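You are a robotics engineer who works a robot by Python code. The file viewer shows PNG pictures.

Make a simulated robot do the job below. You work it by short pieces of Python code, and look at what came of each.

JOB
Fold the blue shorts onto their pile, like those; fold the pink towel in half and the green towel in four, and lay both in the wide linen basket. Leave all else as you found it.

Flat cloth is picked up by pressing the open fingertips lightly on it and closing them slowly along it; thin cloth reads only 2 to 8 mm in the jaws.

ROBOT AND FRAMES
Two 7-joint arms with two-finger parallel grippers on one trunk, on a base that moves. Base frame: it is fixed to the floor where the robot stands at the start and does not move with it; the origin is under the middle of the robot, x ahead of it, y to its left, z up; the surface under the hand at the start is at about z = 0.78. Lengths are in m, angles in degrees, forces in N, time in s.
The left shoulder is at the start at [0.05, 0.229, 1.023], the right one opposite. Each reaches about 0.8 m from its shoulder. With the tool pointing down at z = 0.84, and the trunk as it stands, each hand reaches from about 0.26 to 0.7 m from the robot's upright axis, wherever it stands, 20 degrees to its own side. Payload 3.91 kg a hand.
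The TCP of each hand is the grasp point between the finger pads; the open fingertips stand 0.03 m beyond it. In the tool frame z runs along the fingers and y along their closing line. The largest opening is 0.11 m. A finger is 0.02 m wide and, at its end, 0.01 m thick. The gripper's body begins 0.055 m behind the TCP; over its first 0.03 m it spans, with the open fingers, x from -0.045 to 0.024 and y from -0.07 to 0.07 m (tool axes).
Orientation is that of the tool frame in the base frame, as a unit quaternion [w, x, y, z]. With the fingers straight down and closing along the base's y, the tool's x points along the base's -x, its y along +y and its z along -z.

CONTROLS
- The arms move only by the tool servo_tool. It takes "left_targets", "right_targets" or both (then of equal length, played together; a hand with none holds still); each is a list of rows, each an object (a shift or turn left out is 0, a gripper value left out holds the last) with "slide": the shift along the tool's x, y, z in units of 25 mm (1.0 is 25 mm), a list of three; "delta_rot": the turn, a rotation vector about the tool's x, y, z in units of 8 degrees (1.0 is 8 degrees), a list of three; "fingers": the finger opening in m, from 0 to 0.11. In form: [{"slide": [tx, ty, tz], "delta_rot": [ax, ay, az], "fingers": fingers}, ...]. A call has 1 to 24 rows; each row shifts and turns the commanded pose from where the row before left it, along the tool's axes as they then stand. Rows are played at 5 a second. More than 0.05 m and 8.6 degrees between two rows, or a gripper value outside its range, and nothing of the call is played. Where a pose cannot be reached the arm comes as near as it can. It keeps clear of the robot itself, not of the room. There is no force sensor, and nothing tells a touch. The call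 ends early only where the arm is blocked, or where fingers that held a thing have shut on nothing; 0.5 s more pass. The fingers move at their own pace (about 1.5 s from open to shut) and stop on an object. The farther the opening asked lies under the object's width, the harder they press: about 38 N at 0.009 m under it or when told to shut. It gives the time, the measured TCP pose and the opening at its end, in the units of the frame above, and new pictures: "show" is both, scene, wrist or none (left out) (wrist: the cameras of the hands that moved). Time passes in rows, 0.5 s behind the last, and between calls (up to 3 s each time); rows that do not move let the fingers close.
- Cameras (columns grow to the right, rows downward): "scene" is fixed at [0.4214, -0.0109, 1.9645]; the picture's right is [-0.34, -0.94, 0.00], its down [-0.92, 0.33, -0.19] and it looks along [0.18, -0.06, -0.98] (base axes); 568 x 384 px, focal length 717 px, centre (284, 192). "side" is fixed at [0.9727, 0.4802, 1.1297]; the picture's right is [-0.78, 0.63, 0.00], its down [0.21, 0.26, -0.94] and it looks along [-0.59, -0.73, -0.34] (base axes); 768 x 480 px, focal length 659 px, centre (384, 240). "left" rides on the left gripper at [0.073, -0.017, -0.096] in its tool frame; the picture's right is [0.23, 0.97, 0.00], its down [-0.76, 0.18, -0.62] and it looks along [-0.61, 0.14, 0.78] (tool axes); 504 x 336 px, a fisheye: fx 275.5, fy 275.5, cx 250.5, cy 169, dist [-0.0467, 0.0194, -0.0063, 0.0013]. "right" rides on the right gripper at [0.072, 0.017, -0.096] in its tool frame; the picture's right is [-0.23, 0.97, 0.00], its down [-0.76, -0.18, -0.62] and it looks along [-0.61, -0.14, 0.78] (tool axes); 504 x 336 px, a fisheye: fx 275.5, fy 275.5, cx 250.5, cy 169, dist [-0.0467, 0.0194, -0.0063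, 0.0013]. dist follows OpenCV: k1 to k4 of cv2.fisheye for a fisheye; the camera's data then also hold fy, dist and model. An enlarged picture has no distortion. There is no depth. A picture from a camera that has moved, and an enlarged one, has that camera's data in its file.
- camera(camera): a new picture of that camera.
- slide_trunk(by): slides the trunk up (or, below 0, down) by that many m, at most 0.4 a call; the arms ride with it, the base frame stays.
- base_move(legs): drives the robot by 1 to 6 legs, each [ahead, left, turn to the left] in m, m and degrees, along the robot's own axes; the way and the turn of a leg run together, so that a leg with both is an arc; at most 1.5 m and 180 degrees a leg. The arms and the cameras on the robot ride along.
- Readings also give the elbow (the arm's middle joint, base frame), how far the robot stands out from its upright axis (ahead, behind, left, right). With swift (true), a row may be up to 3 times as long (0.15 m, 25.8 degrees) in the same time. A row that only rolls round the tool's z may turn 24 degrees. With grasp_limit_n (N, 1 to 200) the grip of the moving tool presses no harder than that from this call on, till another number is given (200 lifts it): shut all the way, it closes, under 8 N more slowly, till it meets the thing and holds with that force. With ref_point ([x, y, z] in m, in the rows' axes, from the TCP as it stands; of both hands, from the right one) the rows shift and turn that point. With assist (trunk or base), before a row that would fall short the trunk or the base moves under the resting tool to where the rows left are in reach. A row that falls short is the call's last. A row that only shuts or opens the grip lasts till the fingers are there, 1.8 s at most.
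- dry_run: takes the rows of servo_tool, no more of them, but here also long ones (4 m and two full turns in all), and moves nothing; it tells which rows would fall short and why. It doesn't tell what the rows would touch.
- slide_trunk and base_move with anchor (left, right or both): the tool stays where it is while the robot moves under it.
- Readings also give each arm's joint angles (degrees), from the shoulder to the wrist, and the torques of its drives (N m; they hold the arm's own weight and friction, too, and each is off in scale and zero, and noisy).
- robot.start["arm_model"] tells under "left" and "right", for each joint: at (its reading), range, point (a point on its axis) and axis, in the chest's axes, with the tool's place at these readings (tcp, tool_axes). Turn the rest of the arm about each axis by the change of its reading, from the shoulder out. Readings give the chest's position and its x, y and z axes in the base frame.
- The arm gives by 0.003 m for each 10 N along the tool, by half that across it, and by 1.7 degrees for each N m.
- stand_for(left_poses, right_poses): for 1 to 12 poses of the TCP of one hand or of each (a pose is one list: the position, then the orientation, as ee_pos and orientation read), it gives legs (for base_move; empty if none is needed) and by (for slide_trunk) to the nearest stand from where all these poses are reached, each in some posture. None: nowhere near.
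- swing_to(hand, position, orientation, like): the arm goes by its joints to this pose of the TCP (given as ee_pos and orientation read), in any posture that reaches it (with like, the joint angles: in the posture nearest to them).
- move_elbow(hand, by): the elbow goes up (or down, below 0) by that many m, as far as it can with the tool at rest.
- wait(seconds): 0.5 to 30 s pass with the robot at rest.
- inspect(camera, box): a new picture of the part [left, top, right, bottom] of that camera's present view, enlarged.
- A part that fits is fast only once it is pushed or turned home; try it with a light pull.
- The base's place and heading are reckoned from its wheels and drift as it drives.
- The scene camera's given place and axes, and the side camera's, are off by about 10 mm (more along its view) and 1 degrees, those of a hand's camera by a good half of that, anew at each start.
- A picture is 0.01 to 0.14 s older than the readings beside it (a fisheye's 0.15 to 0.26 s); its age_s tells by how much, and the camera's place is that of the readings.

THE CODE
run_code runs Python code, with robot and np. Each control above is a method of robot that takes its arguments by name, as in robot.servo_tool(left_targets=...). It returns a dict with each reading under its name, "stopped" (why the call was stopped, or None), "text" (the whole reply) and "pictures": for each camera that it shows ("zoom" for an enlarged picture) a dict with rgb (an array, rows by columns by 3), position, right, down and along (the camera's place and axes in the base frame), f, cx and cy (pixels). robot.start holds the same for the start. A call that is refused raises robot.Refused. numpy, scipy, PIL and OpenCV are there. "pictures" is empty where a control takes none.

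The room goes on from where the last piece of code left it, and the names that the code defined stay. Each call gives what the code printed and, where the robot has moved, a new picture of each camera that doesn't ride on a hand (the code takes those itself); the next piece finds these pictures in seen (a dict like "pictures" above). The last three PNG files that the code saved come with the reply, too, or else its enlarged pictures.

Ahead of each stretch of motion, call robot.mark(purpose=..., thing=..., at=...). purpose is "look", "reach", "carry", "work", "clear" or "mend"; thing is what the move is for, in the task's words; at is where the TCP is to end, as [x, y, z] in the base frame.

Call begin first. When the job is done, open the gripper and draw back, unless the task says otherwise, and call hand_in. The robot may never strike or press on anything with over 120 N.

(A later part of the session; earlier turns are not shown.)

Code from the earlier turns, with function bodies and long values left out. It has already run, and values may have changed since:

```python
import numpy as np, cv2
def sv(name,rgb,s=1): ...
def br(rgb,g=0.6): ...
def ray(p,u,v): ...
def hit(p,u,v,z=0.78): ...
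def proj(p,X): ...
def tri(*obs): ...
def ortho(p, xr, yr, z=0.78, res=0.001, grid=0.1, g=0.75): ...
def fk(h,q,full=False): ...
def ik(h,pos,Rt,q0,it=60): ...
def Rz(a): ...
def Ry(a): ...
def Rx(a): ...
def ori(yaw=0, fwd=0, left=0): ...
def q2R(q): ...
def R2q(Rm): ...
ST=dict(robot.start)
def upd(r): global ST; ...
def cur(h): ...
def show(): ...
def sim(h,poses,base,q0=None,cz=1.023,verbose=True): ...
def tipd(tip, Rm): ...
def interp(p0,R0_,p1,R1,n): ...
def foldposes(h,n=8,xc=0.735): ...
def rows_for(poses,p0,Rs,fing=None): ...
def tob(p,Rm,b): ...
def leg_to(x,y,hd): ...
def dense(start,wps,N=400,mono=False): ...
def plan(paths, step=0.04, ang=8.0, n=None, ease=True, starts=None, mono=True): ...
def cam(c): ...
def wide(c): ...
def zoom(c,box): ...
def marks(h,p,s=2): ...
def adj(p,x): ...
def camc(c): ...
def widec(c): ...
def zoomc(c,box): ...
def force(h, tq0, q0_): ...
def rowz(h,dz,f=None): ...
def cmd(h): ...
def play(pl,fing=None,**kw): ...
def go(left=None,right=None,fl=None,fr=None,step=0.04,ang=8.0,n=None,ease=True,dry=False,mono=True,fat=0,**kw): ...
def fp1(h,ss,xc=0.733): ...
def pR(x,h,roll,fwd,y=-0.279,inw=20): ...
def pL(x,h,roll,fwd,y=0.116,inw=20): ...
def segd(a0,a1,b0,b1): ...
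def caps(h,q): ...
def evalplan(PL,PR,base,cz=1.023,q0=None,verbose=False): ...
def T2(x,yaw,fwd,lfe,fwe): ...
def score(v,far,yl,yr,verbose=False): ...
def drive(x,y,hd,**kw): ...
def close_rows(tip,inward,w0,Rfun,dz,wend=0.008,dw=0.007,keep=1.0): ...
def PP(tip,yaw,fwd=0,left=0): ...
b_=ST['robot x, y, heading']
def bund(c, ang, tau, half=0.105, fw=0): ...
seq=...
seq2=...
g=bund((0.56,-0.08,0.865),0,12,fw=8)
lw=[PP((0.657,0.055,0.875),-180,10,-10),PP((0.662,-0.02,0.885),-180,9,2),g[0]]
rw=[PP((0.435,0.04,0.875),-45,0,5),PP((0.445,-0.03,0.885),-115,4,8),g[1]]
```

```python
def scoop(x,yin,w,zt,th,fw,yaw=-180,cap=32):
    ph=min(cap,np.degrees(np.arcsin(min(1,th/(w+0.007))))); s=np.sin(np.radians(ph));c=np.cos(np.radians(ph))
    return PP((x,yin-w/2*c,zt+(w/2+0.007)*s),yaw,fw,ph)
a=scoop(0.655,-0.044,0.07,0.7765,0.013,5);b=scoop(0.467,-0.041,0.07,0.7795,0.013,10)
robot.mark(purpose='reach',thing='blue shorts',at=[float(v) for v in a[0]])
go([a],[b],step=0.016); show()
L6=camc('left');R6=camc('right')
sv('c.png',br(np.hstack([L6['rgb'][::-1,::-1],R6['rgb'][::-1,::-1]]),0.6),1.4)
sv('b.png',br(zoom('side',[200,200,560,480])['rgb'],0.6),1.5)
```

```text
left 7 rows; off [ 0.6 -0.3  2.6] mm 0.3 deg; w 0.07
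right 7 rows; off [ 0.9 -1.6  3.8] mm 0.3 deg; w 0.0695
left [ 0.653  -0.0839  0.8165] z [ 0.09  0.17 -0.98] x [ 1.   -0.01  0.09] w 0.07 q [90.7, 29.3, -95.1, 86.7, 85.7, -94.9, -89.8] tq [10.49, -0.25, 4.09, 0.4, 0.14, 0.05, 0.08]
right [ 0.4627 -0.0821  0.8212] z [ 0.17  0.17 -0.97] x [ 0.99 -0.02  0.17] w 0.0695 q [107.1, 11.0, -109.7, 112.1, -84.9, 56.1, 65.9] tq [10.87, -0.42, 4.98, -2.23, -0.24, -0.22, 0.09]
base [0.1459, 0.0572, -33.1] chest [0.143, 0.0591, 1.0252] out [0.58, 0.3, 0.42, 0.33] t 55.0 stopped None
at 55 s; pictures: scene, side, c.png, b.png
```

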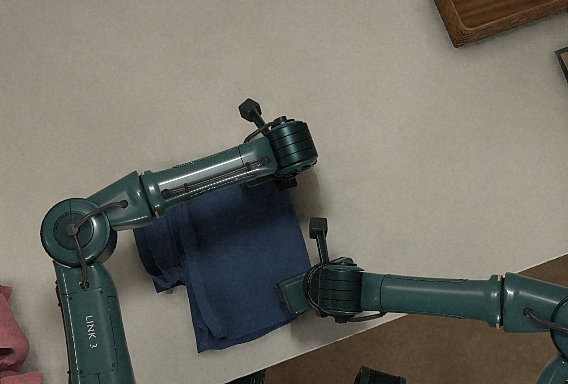

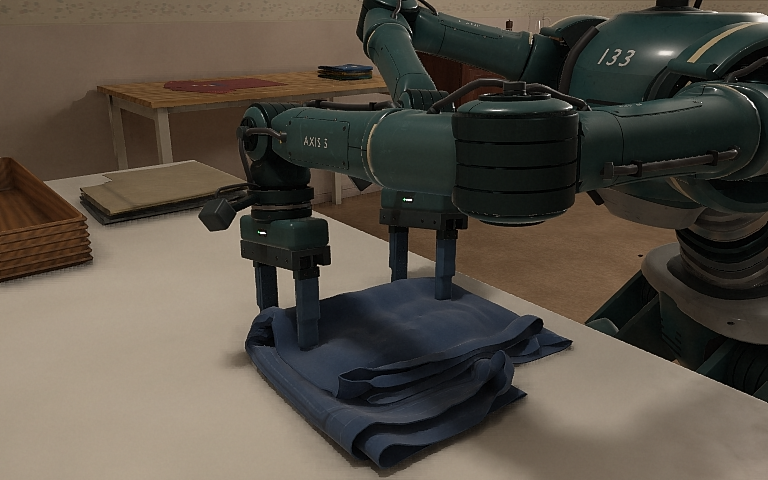

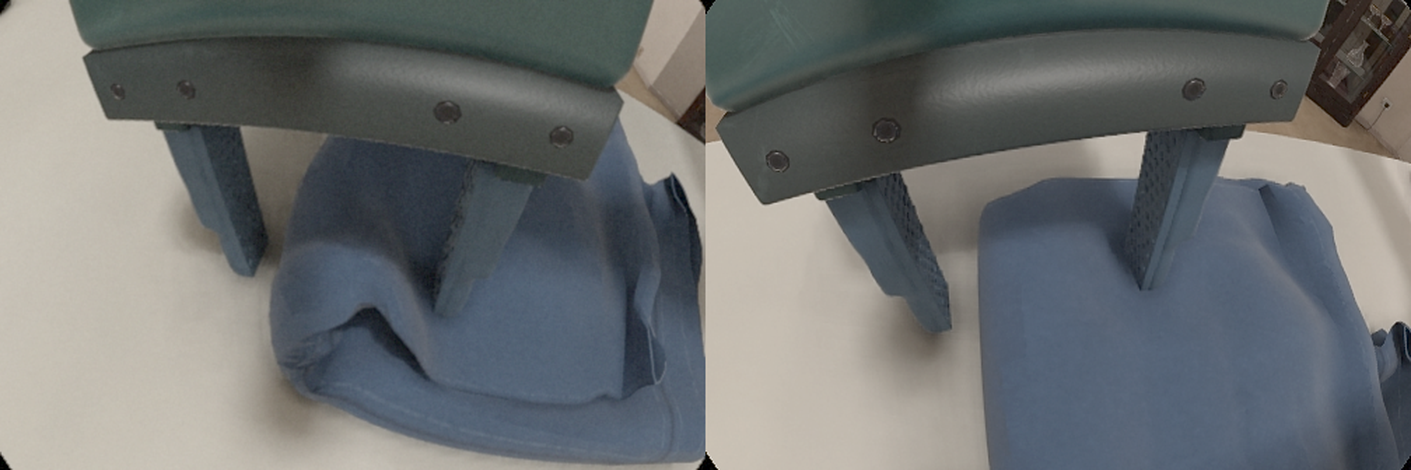

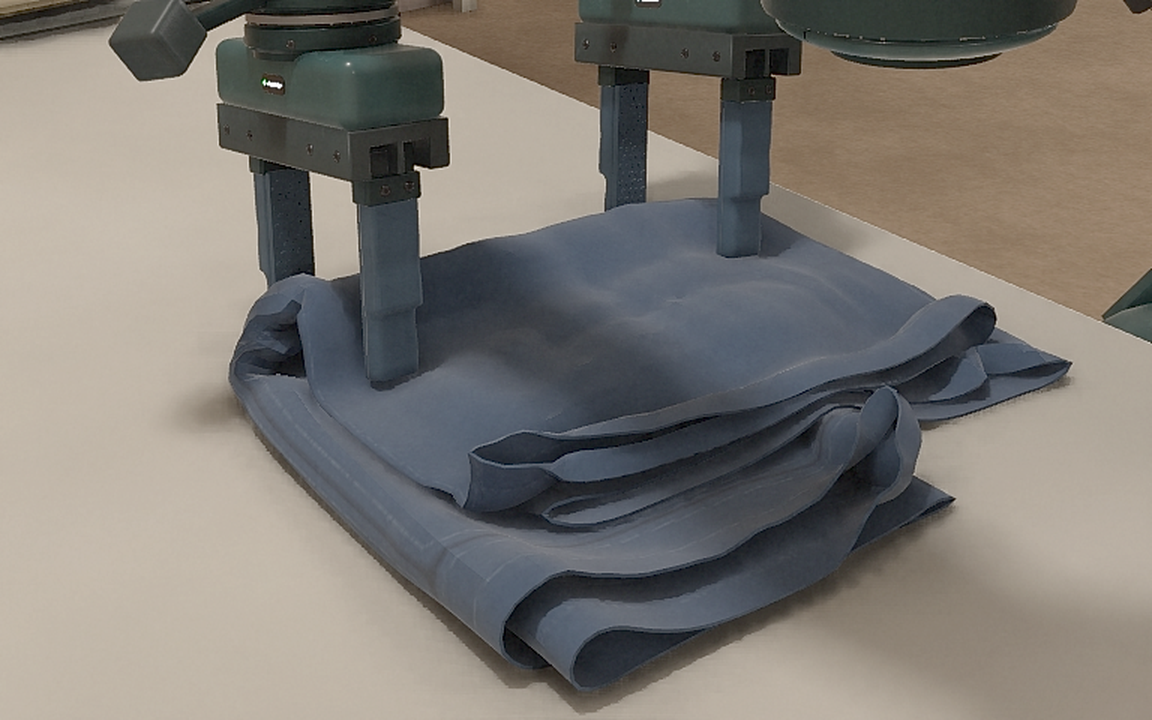

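```python
ws=[0.066,0.059,0.052,0.045,0.038,0.031,0.024,0.017,0.008,0,0,0]
a=[scoop(0.655,-0.044,max(w,0.015),0.7765,0.013,5,cap=28) for w in ws];b=[scoop(0.467,-0.041,max(w,0.015),0.7800,0.013,10,cap=28) for w in ws]
play({'left':a,'right':b},{'left':ws,'right':ws}); show()
L6=camc('left');R6=camc('right')
sv('c.png',br(np.hstack([L6['rgb'][::-1,::-1],R6['rgb'][::-1,::-1]]),0.6),1.4)
sv('b.png',br(zoom('side',[200,200,560,480])['rgb'],0.6),1.5)
```

```text
left 12 rows; off [-0.5 -1.3  5.4] mm 0.4 deg; w 0.0105
right 12 rows; off [ 1.  -1.1  2.9] mm 0.7 deg; w 0.0105
left [ 0.652  -0.066   0.8159] z [ 0.09  0.47 -0.88] x [ 1.   -0.03  0.08] w 0.0105 q [94.9, 20.3, -105.7, 77.0, 91.9, -105.7, -92.2] tq [9.55, 0.36, 2.89, -0.97, -0.43, 0.54, 0.1]
right [ 0.463  -0.0627  0.8174] z [ 0.17  0.48 -0.86] x [ 0.98 -0.05  0.17] w 0.0105 q [97.2, 18.9, -105.5, 112.1, -80.5, 45.8, 55.3] tq [10.79, -1.48, 5.14, 0.23, 0.18, 0.04, 0.05]
base [0.1459, 0.0572, -33.1] chest [0.1424, 0.0588, 1.0241] out [0.59, 0.3, 0.38, 0.37] t 58.2 stopped None
at 58 s; pictures: scene, side, c.png, b.png
```

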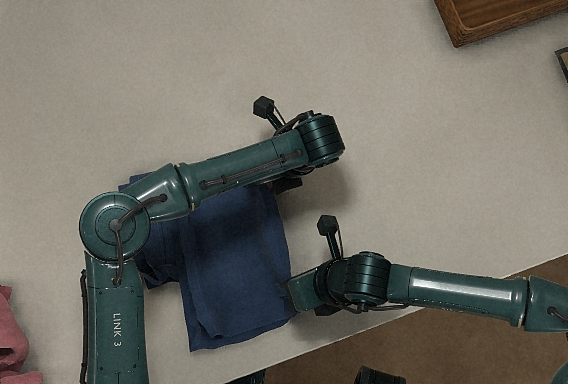

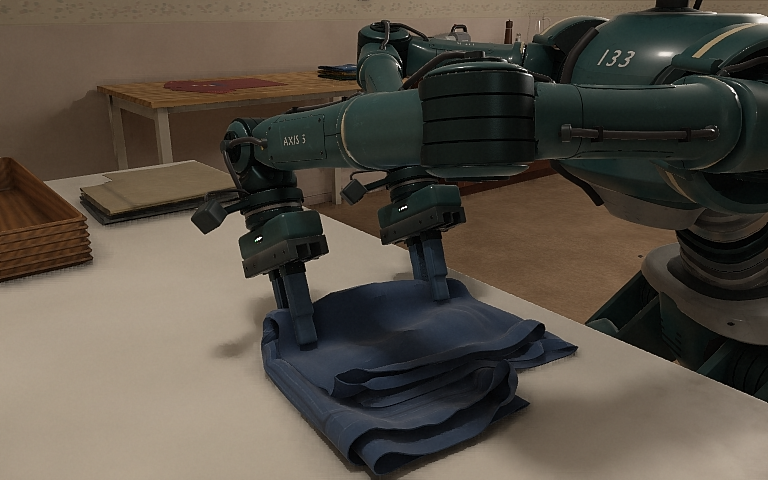

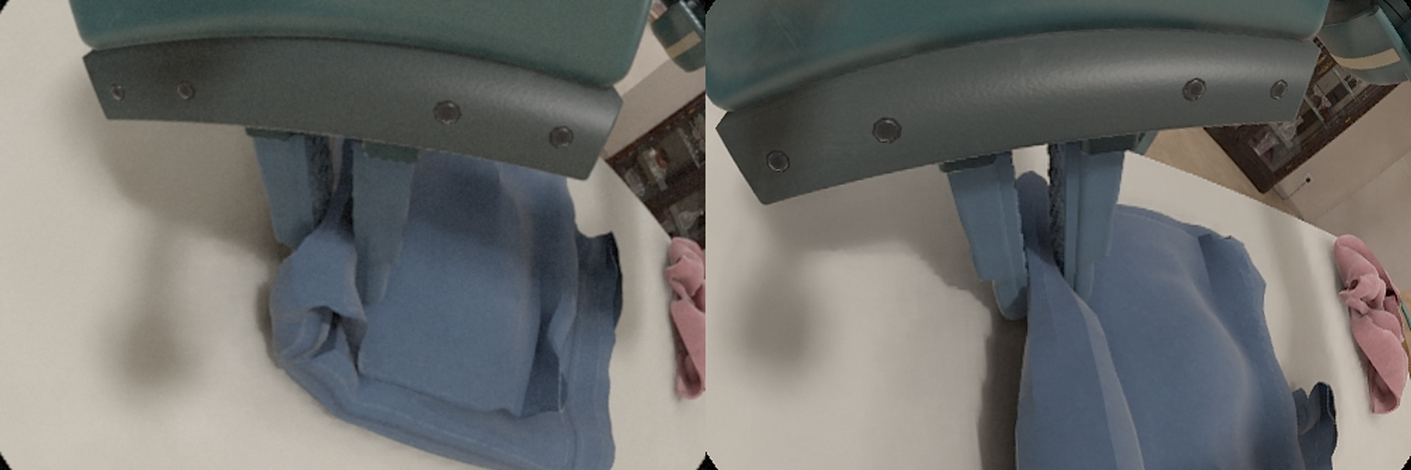

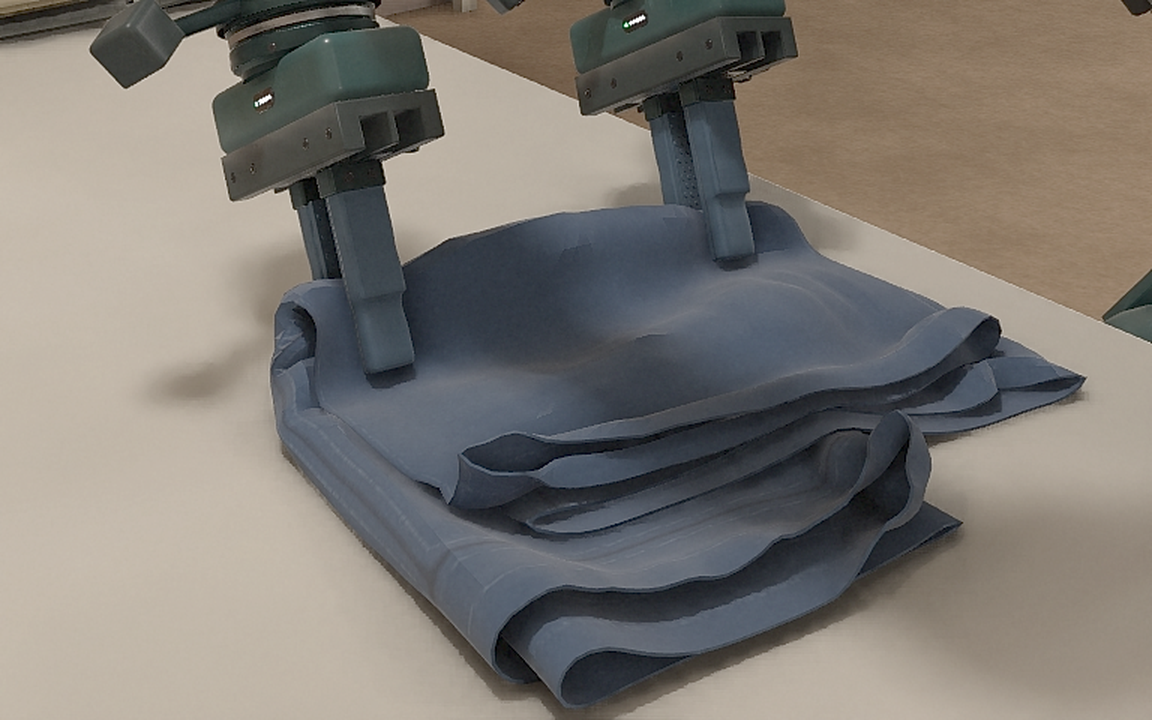

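```python
def bund(c,ang,tau,half=0.094,fl=5,fr=10):
    out=[]
    for sg,fw in((1,fl),(-1,fr)):
        Rm=Rz(ang)@ori(-180,fw,tau); tip=np.array(c)+Rz(ang)@np.array([sg*half,0,0]); out.append((tipd(tip,Rm),Rm))
    return out
seq=[bund((0.561,-0.035,0.86),0,15),bund((0.561,-0.015,0.94),0,0),bund((0.561,-0.015,1.0),0,-10)]
lw=[s[0] for s in seq];rw=[s[1] for s in seq]
if go(lw,rw,dry=True):
    robot.mark(purpose='carry',thing='blue shorts',at=[float(v) for v in lw[-1][0]])
    go(lw,rw,step=0.025); show()
    sv('b.png',br(zoom('side',[200,60,560,480])['rgb'],0.6),1.5)
```

```text
8 rows: every row is in reach
left 11 rows; off [ 0.8 -0.5  0.8] mm 0.2 deg; w 0.0095
right 11 rows; off [ 1.7 -2.3  0.2] mm 0.3 deg; w 0.0083
left [ 0.6532 -0.0103  1.0311] z [ 0.08 -0.17 -0.98] x [1.   0.01 0.08] w 0.0095 q [114.1, 49.2, -86.2, 98.0, 105.4, -98.9, -95.4] tq [10.47, -1.33, 5.39, -1.6, -0.05, 0.36, 0.02]
right [ 0.4635 -0.0121  1.031 ] z [ 0.17 -0.17 -0.97] x [0.98 0.01 0.17] w 0.0083 q [132.9, -6.2, -90.6, 91.4, -60.7, 88.5, 63.2] tq [10.25, 4.53, 6.16, -4.82, -0.24, 0.08, 0.13]
base [0.1459, 0.0572, -33.1] chest [0.1436, 0.0587, 1.0228] out [0.52, 0.3, 0.51, 0.3] t 60.9 stopped None
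at 61 s; pictures: scene, side, b.png
```

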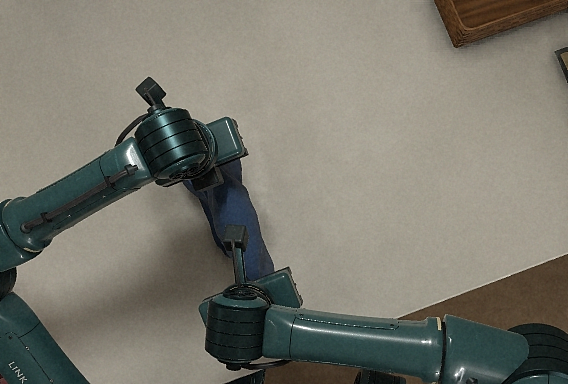

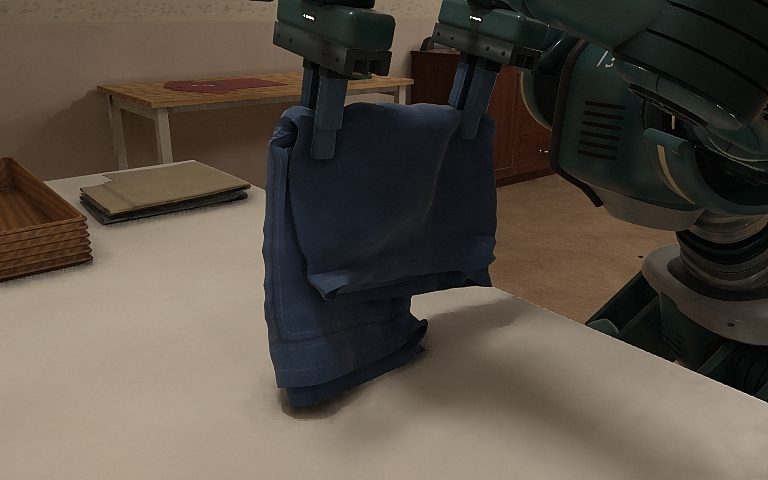

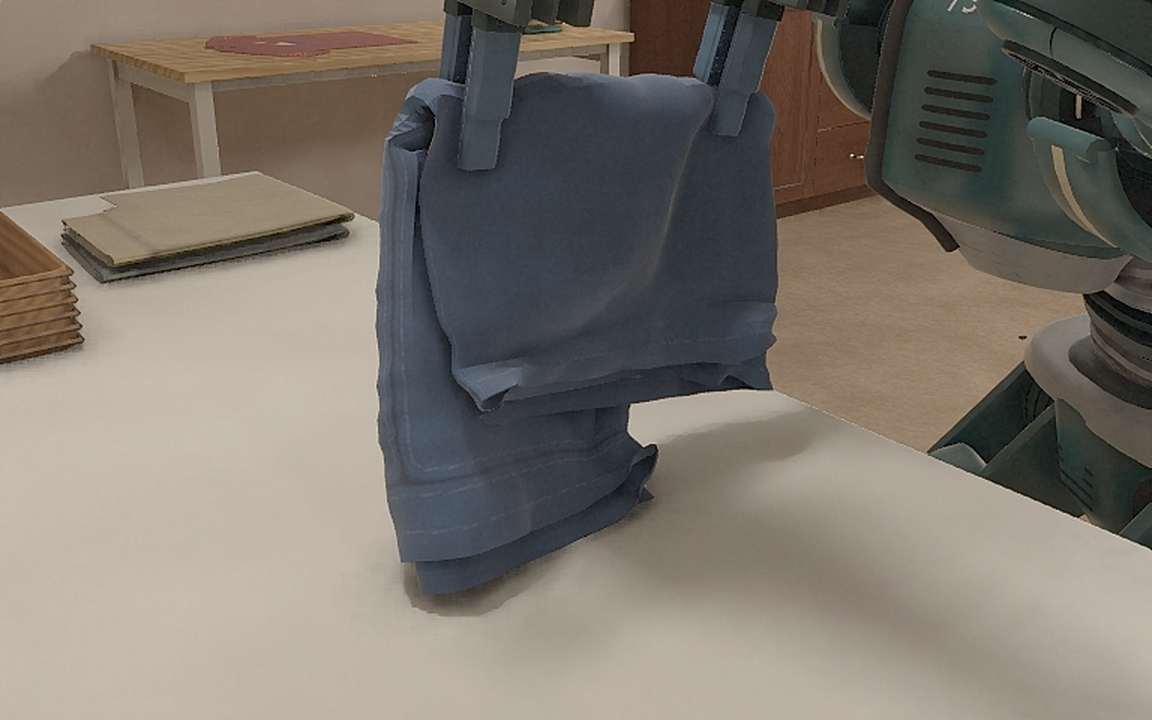

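```python
bx,by,bh=ST['robot x, y, heading']
def rel(a,l,z): 
    v=Rz(bh)@np.array([a,l,0]); return (bx+v[0],by+v[1],z)
seq=[bund(rel(0.45,0.10,1.06),22,-22,fl=4,fr=7),bund(rel(0.60,0.0,1.085),90+bh,-38,fl=3,fr=4)]
lw=[s[0] for s in seq];rw=[s[1] for s in seq]
if go(lw,rw,dry=True):
    robot.mark(purpose='carry',thing='blue shorts',at=[0.55,-0.64,1.105])
    go(lw,rw,step=0.025,ang=6)
    drive(-0.045,-0.735,0); show()
    L7=widec('left');R7=widec('right')
    sv('a.png',np.hstack([ortho(L7,(0.3,0.85),(-1.05,-0.45),z=0.82,res=0.001,grid=0.05,g=0.6),ortho(R7,(0.3,0.85),(-1.05,-0.45),z=0.82,res=0.001,grid=0.05,g=0.6)]))
    sv('c.png',br(np.hstack([L7['rgb'][::-1,::-1],R7['rgb'][::-1,::-1]]),0.6),1.4)
    sv('b.png',br(zoom('side',[20,0,320,250])['rgb'],0.6),1.5)
```

```text
11 rows: every row is in reach
left 17 rows; off [ 1.3 -1.3  0.4] mm 0.2 deg; w 0.009
right 17 rows; off [ 2.  -2.9 -1.3] mm 0.4 deg; w 0.008
left [ 0.5453 -0.6311  1.1092] z [ 0.61  0.07 -0.79] x [-0.05  1.    0.05] w 0.009 q [119.6, 20.9, -90.6, 77.1, 81.8, -87.0, -34.5] tq [12.98, 0.49, 4.86, -1.92, -0.57, 0.42, 0.15]
right [ 0.5534 -0.8202  1.1085] z [ 0.61  0.09 -0.79] x [-0.06  1.    0.07] w 0.008 q [122.3, 24.9, -95.0, 79.1, -91.3, 78.8, -34.3] tq [15.62, -0.58, 7.27, -3.4, -0.58, -0.39, 0.05]
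base [-0.0387, -0.7424, 2.1] chest [-0.0368, -0.7435, 1.0244] out [0.62, 0.3, 0.38, 0.4] t 73.2 stopped None
at 74 s; pictures: scene, side, a.png, c.png, b.png
```

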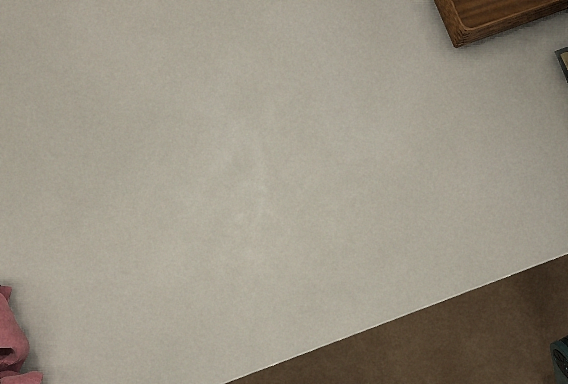

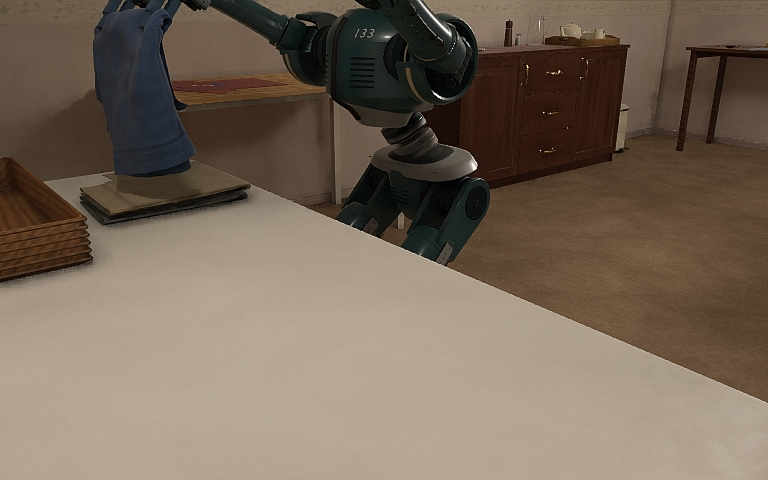

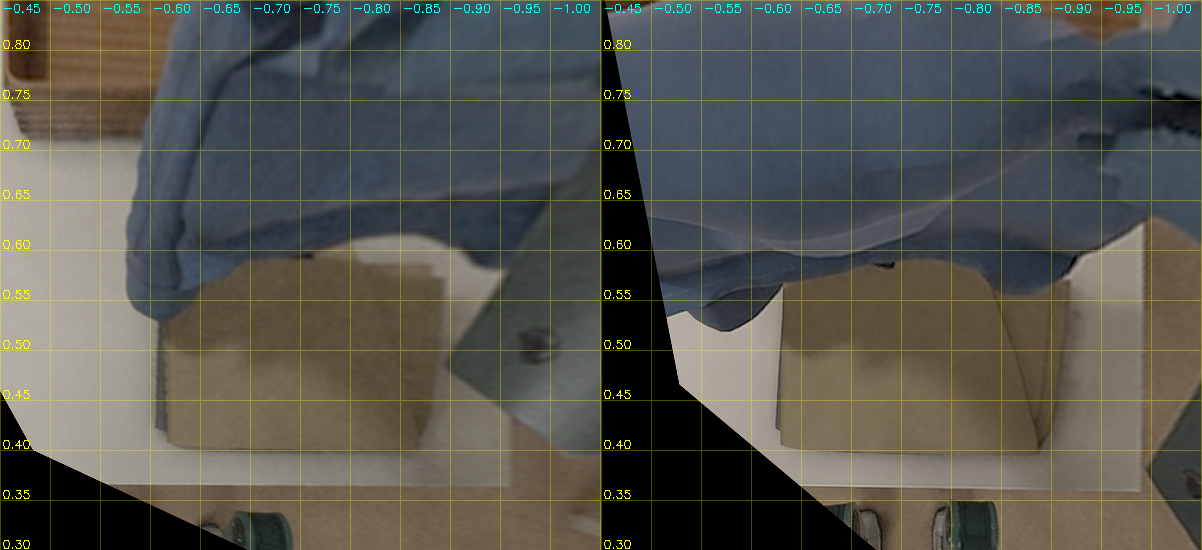

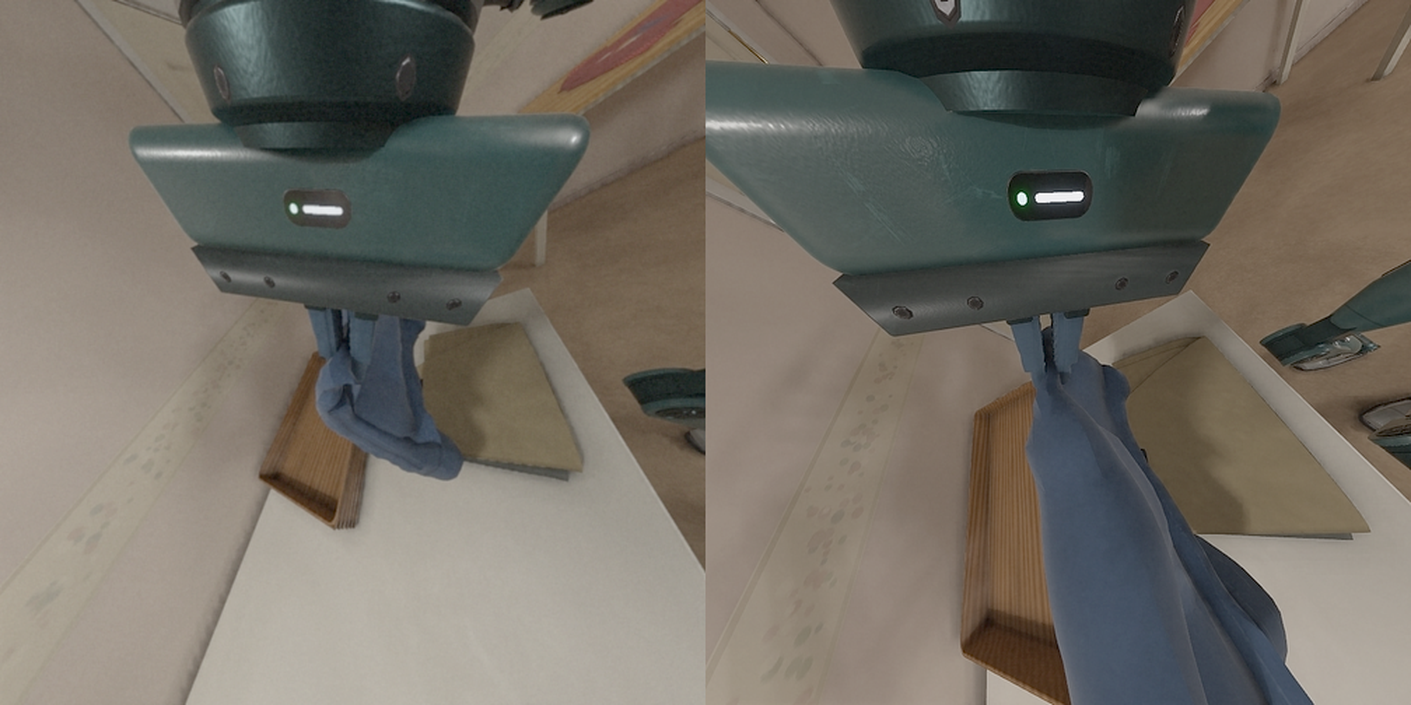

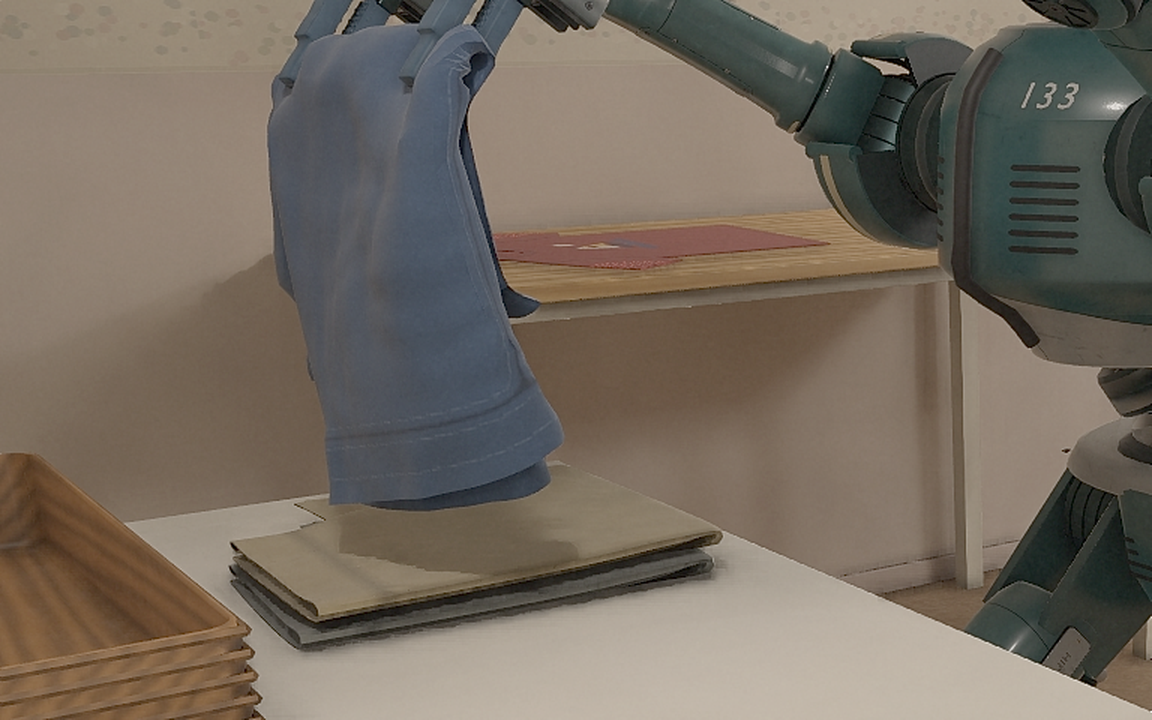

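```python
yc=-0.766
seq=[bund((0.66,yc+0.01,1.075),90,-42,fl=2,fr=3),bund((0.712,yc,1.04),90,-46,fl=2,fr=3),bund((0.668,yc,0.988),90,-46,fl=2,fr=3),bund((0.628,yc,0.952),90,-48,fl=2,fr=3),bund((0.57,yc,0.928),90,-50,fl=2,fr=3)]
lw=[s[0] for s in seq];rw=[s[1] for s in seq]
if go(lw,rw,dry=True,step=0.018):
    robot.mark(purpose='carry',thing='blue shorts',at=[0.425,yc+0.094,0.86])
    go(lw,rw,step=0.018); show()
    L7=widec('left');R7=widec('right')
    sv('c.png',br(np.hstack([L7['rgb'][::-1,::-1],R7['rgb'][::-1,::-1]]),0.6),1.4)
    sv('b.png',br(zoom('side',[50,90,270,240])['rgb'],0.6),1.5)
    sv('a.png',br(zoom('side',[640,10,768,100])['rgb'],0.6),1.3)
```

```text
22 rows: every row is in reach
left 22 rows; off [ 0.2 -0.4 -0.1] mm 0.2 deg; w 0.0088
right 22 rows; off [-0.2 -0.7  0.3] mm 0.3 deg; w 0.0077
left [ 0.5472 -0.6733  0.9475] z [ 0.77  0.03 -0.64] x [-0.01  1.    0.03] w 0.0088 q [106.5, 22.3, -102.1, 97.6, 54.2, -72.1, -7.4] tq [12.93, -0.02, 5.53, -1.44, -0.8, -0.02, 0.14]
right [ 0.5468 -0.8621  0.948 ] z [ 0.76  0.05 -0.64] x [-0.02  1.    0.05] w 0.0077 q [110.5, 38.1, -106.9, 106.9, -125.2, 64.7, -7.2] tq [14.4, -0.95, 8.12, -2.07, -0.79, -0.11, 0.09]
base [-0.0387, -0.7425, 2.1] chest [-0.0367, -0.7437, 1.0243] out [0.62, 0.3, 0.39, 0.47] t 79.2 stopped None
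at 79 s; pictures: scene, side, c.png, b.png, a.png
```

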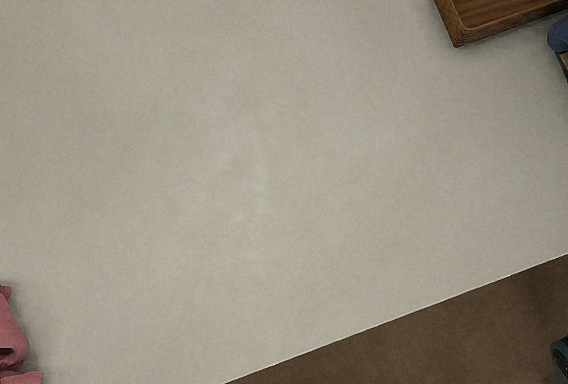

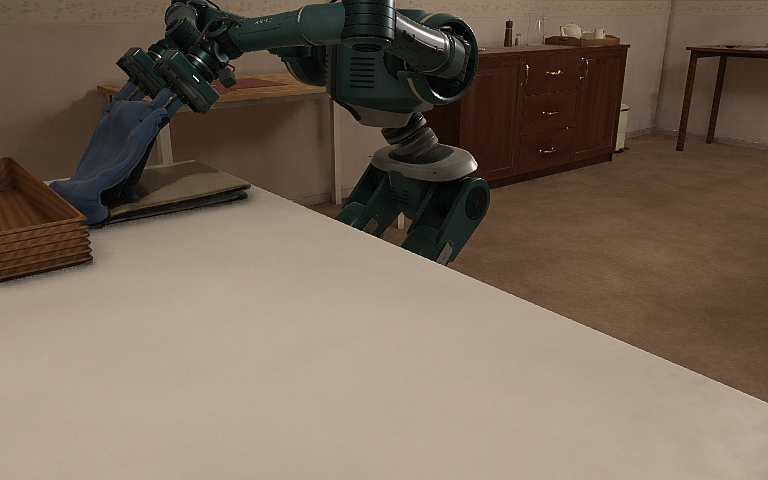

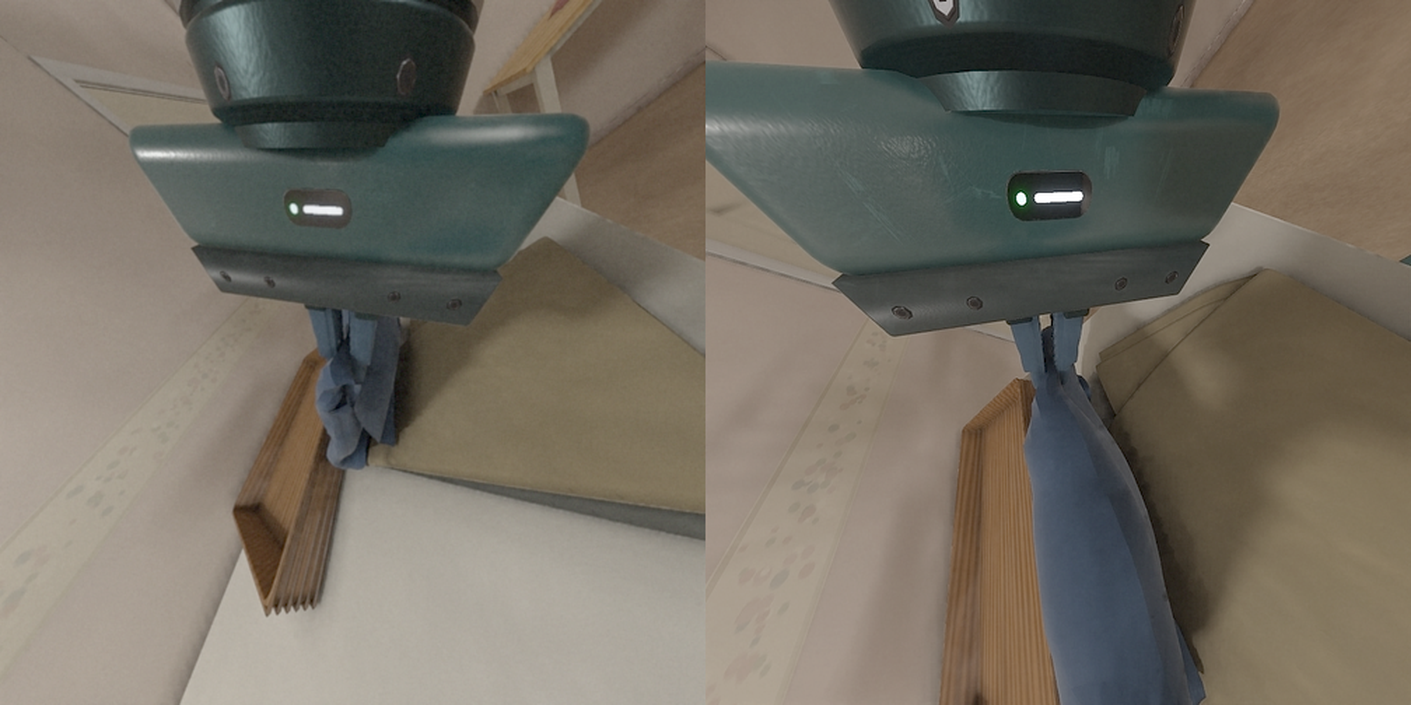

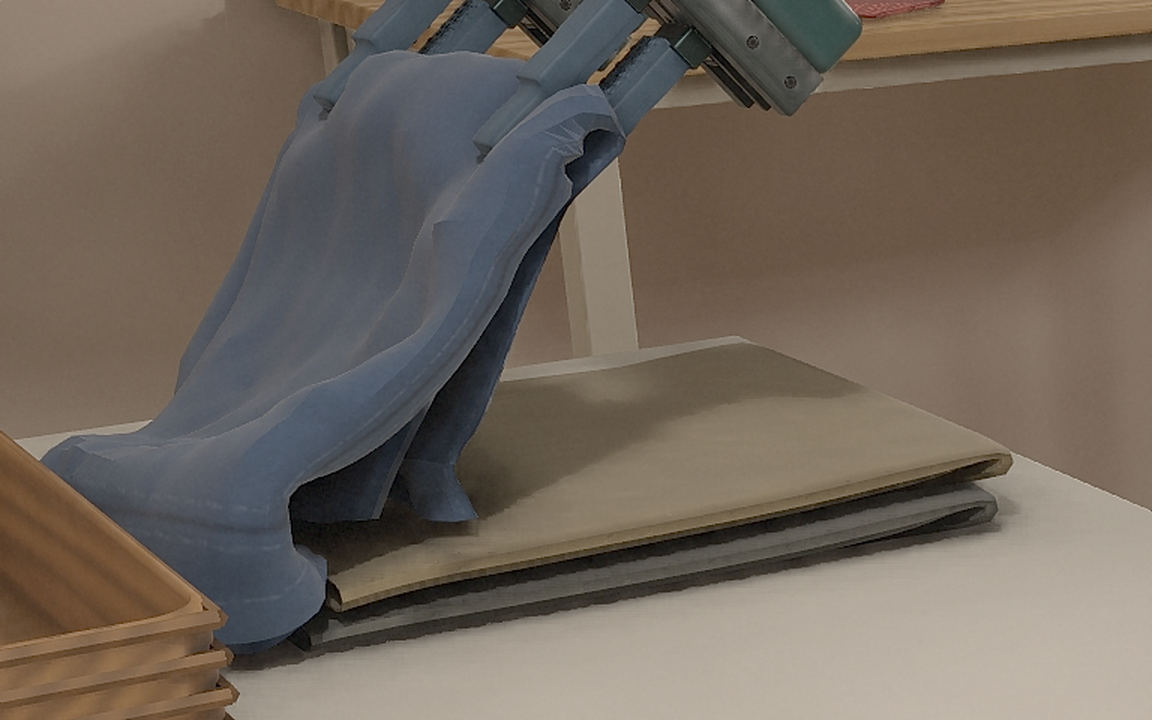

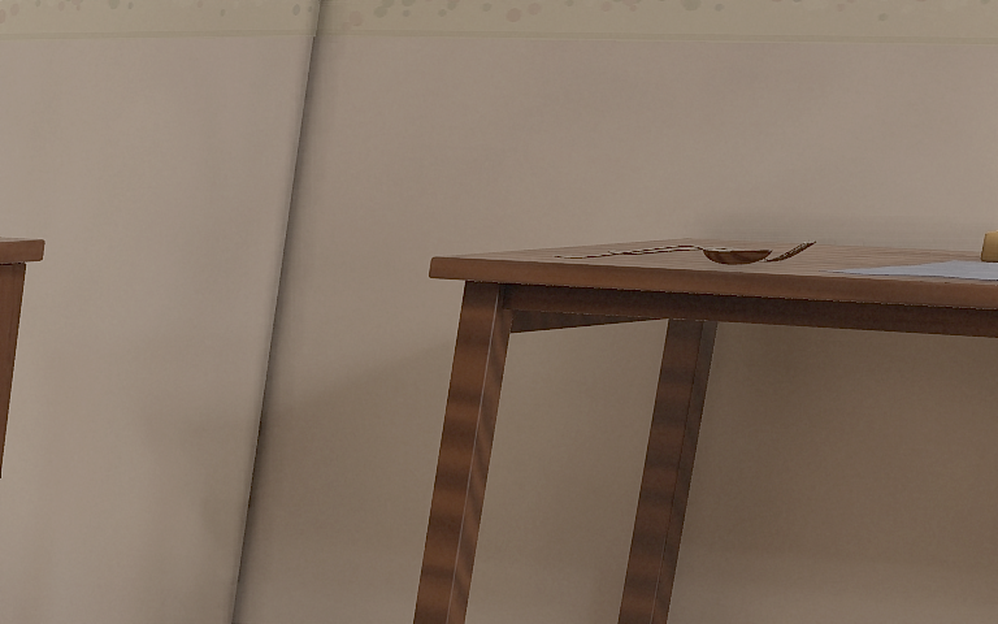

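```python
seq=[bund((0.53,yc,0.908),90,-52,fl=2,fr=3),bund((0.485,yc,0.876),90,-55,fl=2,fr=3),bund((0.448,yc,0.846),90,-57,fl=2,fr=3)]
lw=[s[0] for s in seq];rw=[s[1] for s in seq]
if go(lw,rw,dry=True,step=0.018):
    robot.mark(purpose='carry',thing='blue shorts',at=[float(v) for v in lw[-1][0]])
    go(lw,rw,step=0.018); show()
    L7=widec('left');R7=widec('right')
    sv('c.png',br(np.hstack([L7['rgb'][::-1,::-1],R7['rgb'][::-1,::-1]]),0.6),1.4)
    sv('b.png',br(zoom('side',[60,120,270,240])['rgb'],0.6),1.5)
    sv('a.png',br(camc('left')['rgb'][::-1,::-1],0.6),2)
```

```text
10 rows: every row is in reach
left 10 rows; off [ 0.6 -0.7  0.4] mm 0.3 deg; w 0.0088
right 10 rows; off [-0.4 -0.6 -0.4] mm 0.2 deg; w 0.0077
left [ 0.4234 -0.6736  0.863 ] z [ 0.84  0.03 -0.55] x [-0.02  1.    0.03] w 0.0088 q [100.5, 23.1, -111.8, 125.8, 32.5, -88.3, 20.6] tq [10.93, 0.35, 5.01, -0.25, -0.65, -0.41, 0.05]
right [ 0.4225 -0.8619  0.8623] z [ 0.84  0.04 -0.54] x [-0.03  1.    0.04] w 0.0077 q [100.8, 41.8, -114.9, 135.5, -154.9, 81.9, 19.2] tq [11.57, -1.65, 6.81, -0.4, -0.76, 0.13, 0.03]
base [-0.0387, -0.7425, 2.1] chest [-0.0367, -0.7437, 1.0239] out [0.5, 0.3, 0.4, 0.49] t 81.9 stopped None
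at 82 s; pictures: scene, side, c.png, b.png, a.png
```

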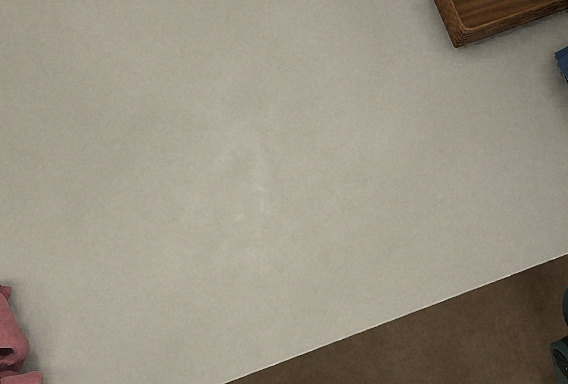

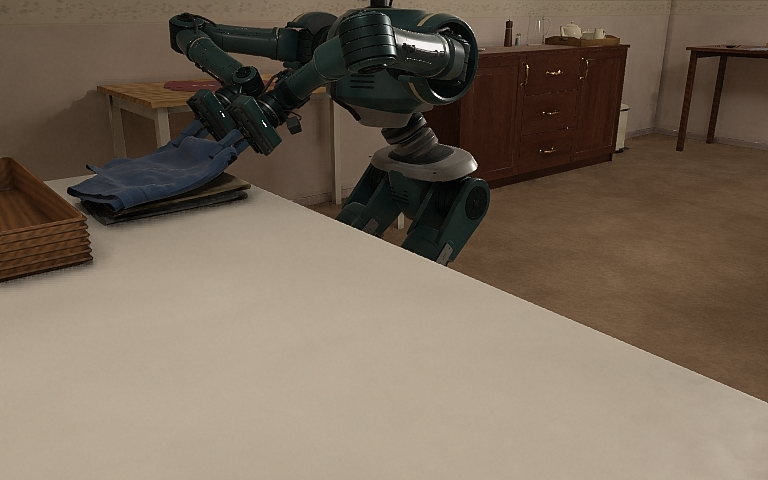

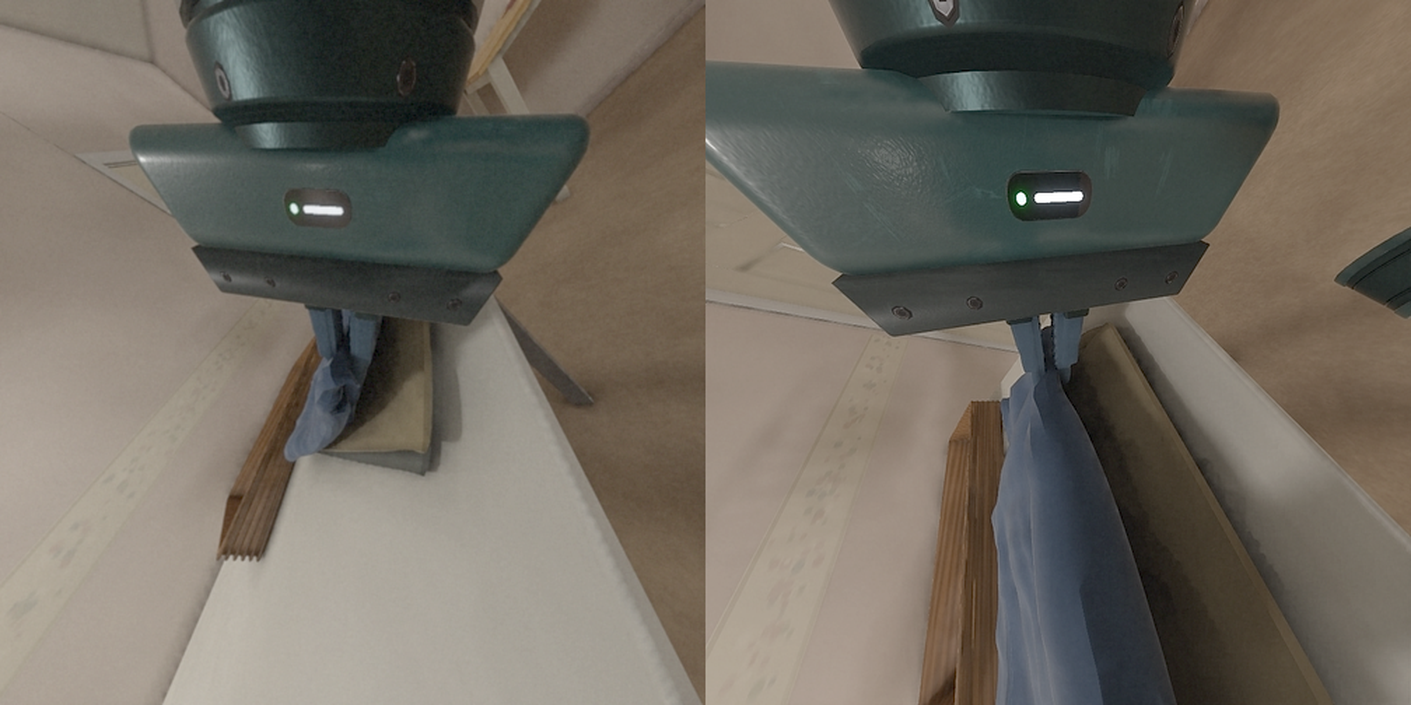

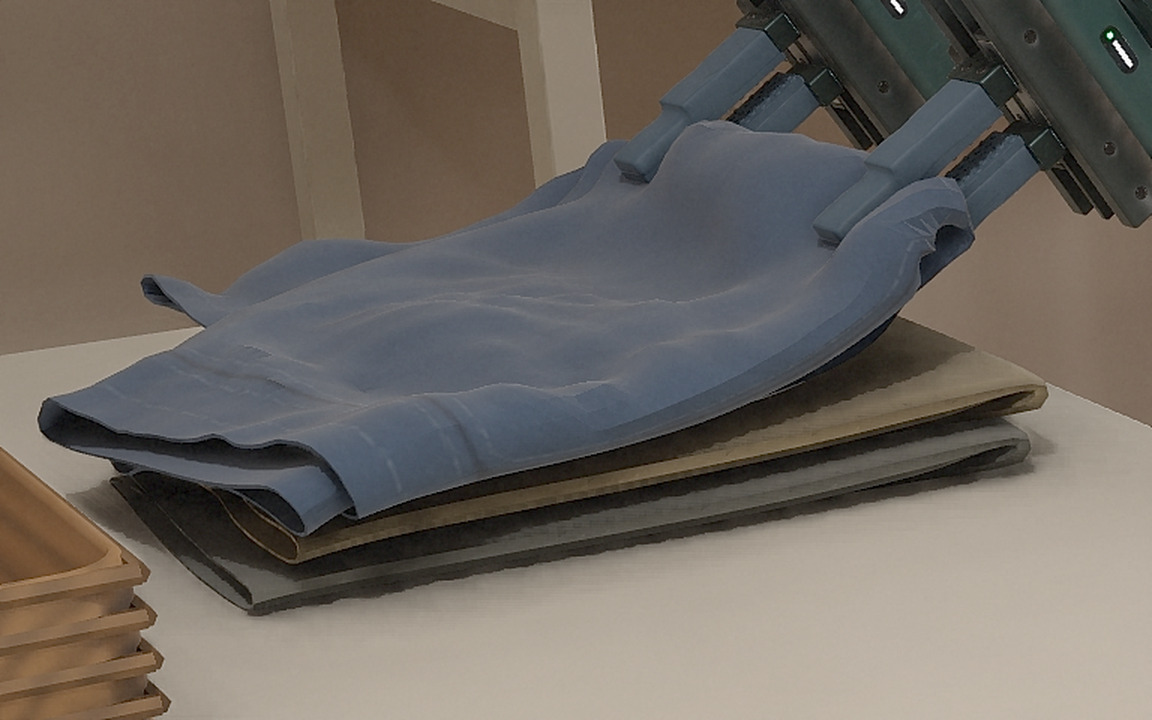

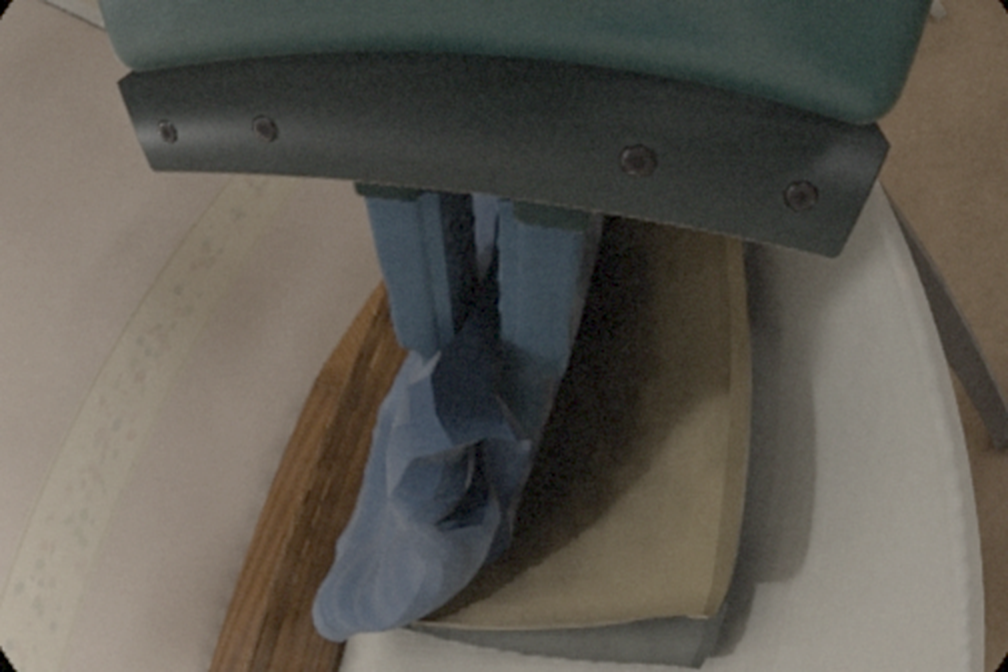

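```python
def lowfing(x,z,tau,w):
    # centre of the tips such that the lower pad's tip is at (x,z)
    a=np.radians(-tau); return bund((x+w/2*np.cos(a),yc,z+w/2*np.sin(a)),90,tau,fl=2,fr=3)
steps=[(0.441,0.834,-57,0.009),(0.440,0.833,-57,0.022),(0.438,0.833,-56,0.038),(0.432,0.833,-54,0.052),(0.418,0.834,-49,0.062),(0.402,0.836,-44,0.068),(0.385,0.840,-38,0.07),(0.368,0.848,-32,0.07),(0.355,0.864,-27,0.07),(0.352,0.89,-22,0.07),(0.36,0.92,-18,0.07),(0.372,0.945,-15,0.07),(0.38,0.955,-14,0.07)]
seq=[lowfing(*s) for s in steps]; ws=[0.0]+[s[3] for s in steps[1:]]
pl={'left':[s[0] for s in seq],'right':[s[1] for s in seq]}
t=robot.dry_run(**{h+'_targets':rows_for(pl[h],*cmd(h)) for h in pl})['text']; print(t)
if 'every row' in t:
    robot.mark(purpose='clear',thing='blue shorts',at=[float(v) for v in seq[-1][0][0]])
    play(pl,{'left':ws,'right':ws}); show()
    L7=widec('left');R7=widec('right')
    sv('a.png',np.hstack([ortho(L7,(0.3,0.8),(-1.0,-0.52),z=0.84,res=0.0008,grid=0.05,g=0.6),ortho(R7,(0.3,0.8),(-1.0,-0.52),z=0.84,res=0.0008,grid=0.05,g=0.6)]))
    sv('c.png',br(np.hstack([L7['rgb'][::-1,::-1],R7['rgb'][::-1,::-1]]),0.6),1.4)
    sv('b.png',br(zoom('side',[60,120,270,240])['rgb'],0.6),1.5)
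```

```text
every row is in reach
left 13 rows; off [ 0.1 -1.1  1. ] mm 0.3 deg; w 0.0685
right 13 rows; off [-0.3 -0.4  0.3] mm 0.3 deg; w 0.0683
left [ 0.4068 -0.6741  0.9939] z [ 0.24  0.04 -0.97] x [-0.    1.    0.04] w 0.0685 q [111.5, 23.7, -87.4, 100.0, 97.6, -95.8, -15.5] tq [11.5, -0.16, 4.7, -1.4, -0.29, 0.02, 0.1]
right [ 0.4064 -0.862   0.9934] z [ 0.24  0.05 -0.97] x [-0.01  1.    0.05] w 0.0683 q [118.8, 40.2, -95.7, 109.3, -77.2, 87.8, -19.3] tq [12.85, -1.44, 7.15, -2.63, -0.3, -0.25, 0.1]
base [-0.0387, -0.7425, 2.1] chest [-0.0369, -0.7438, 1.0247] out [0.5, 0.3, 0.39, 0.47] t 85.2 stopped None
at 85 s; pictures: scene, side, a.png, c.png, b.png
```

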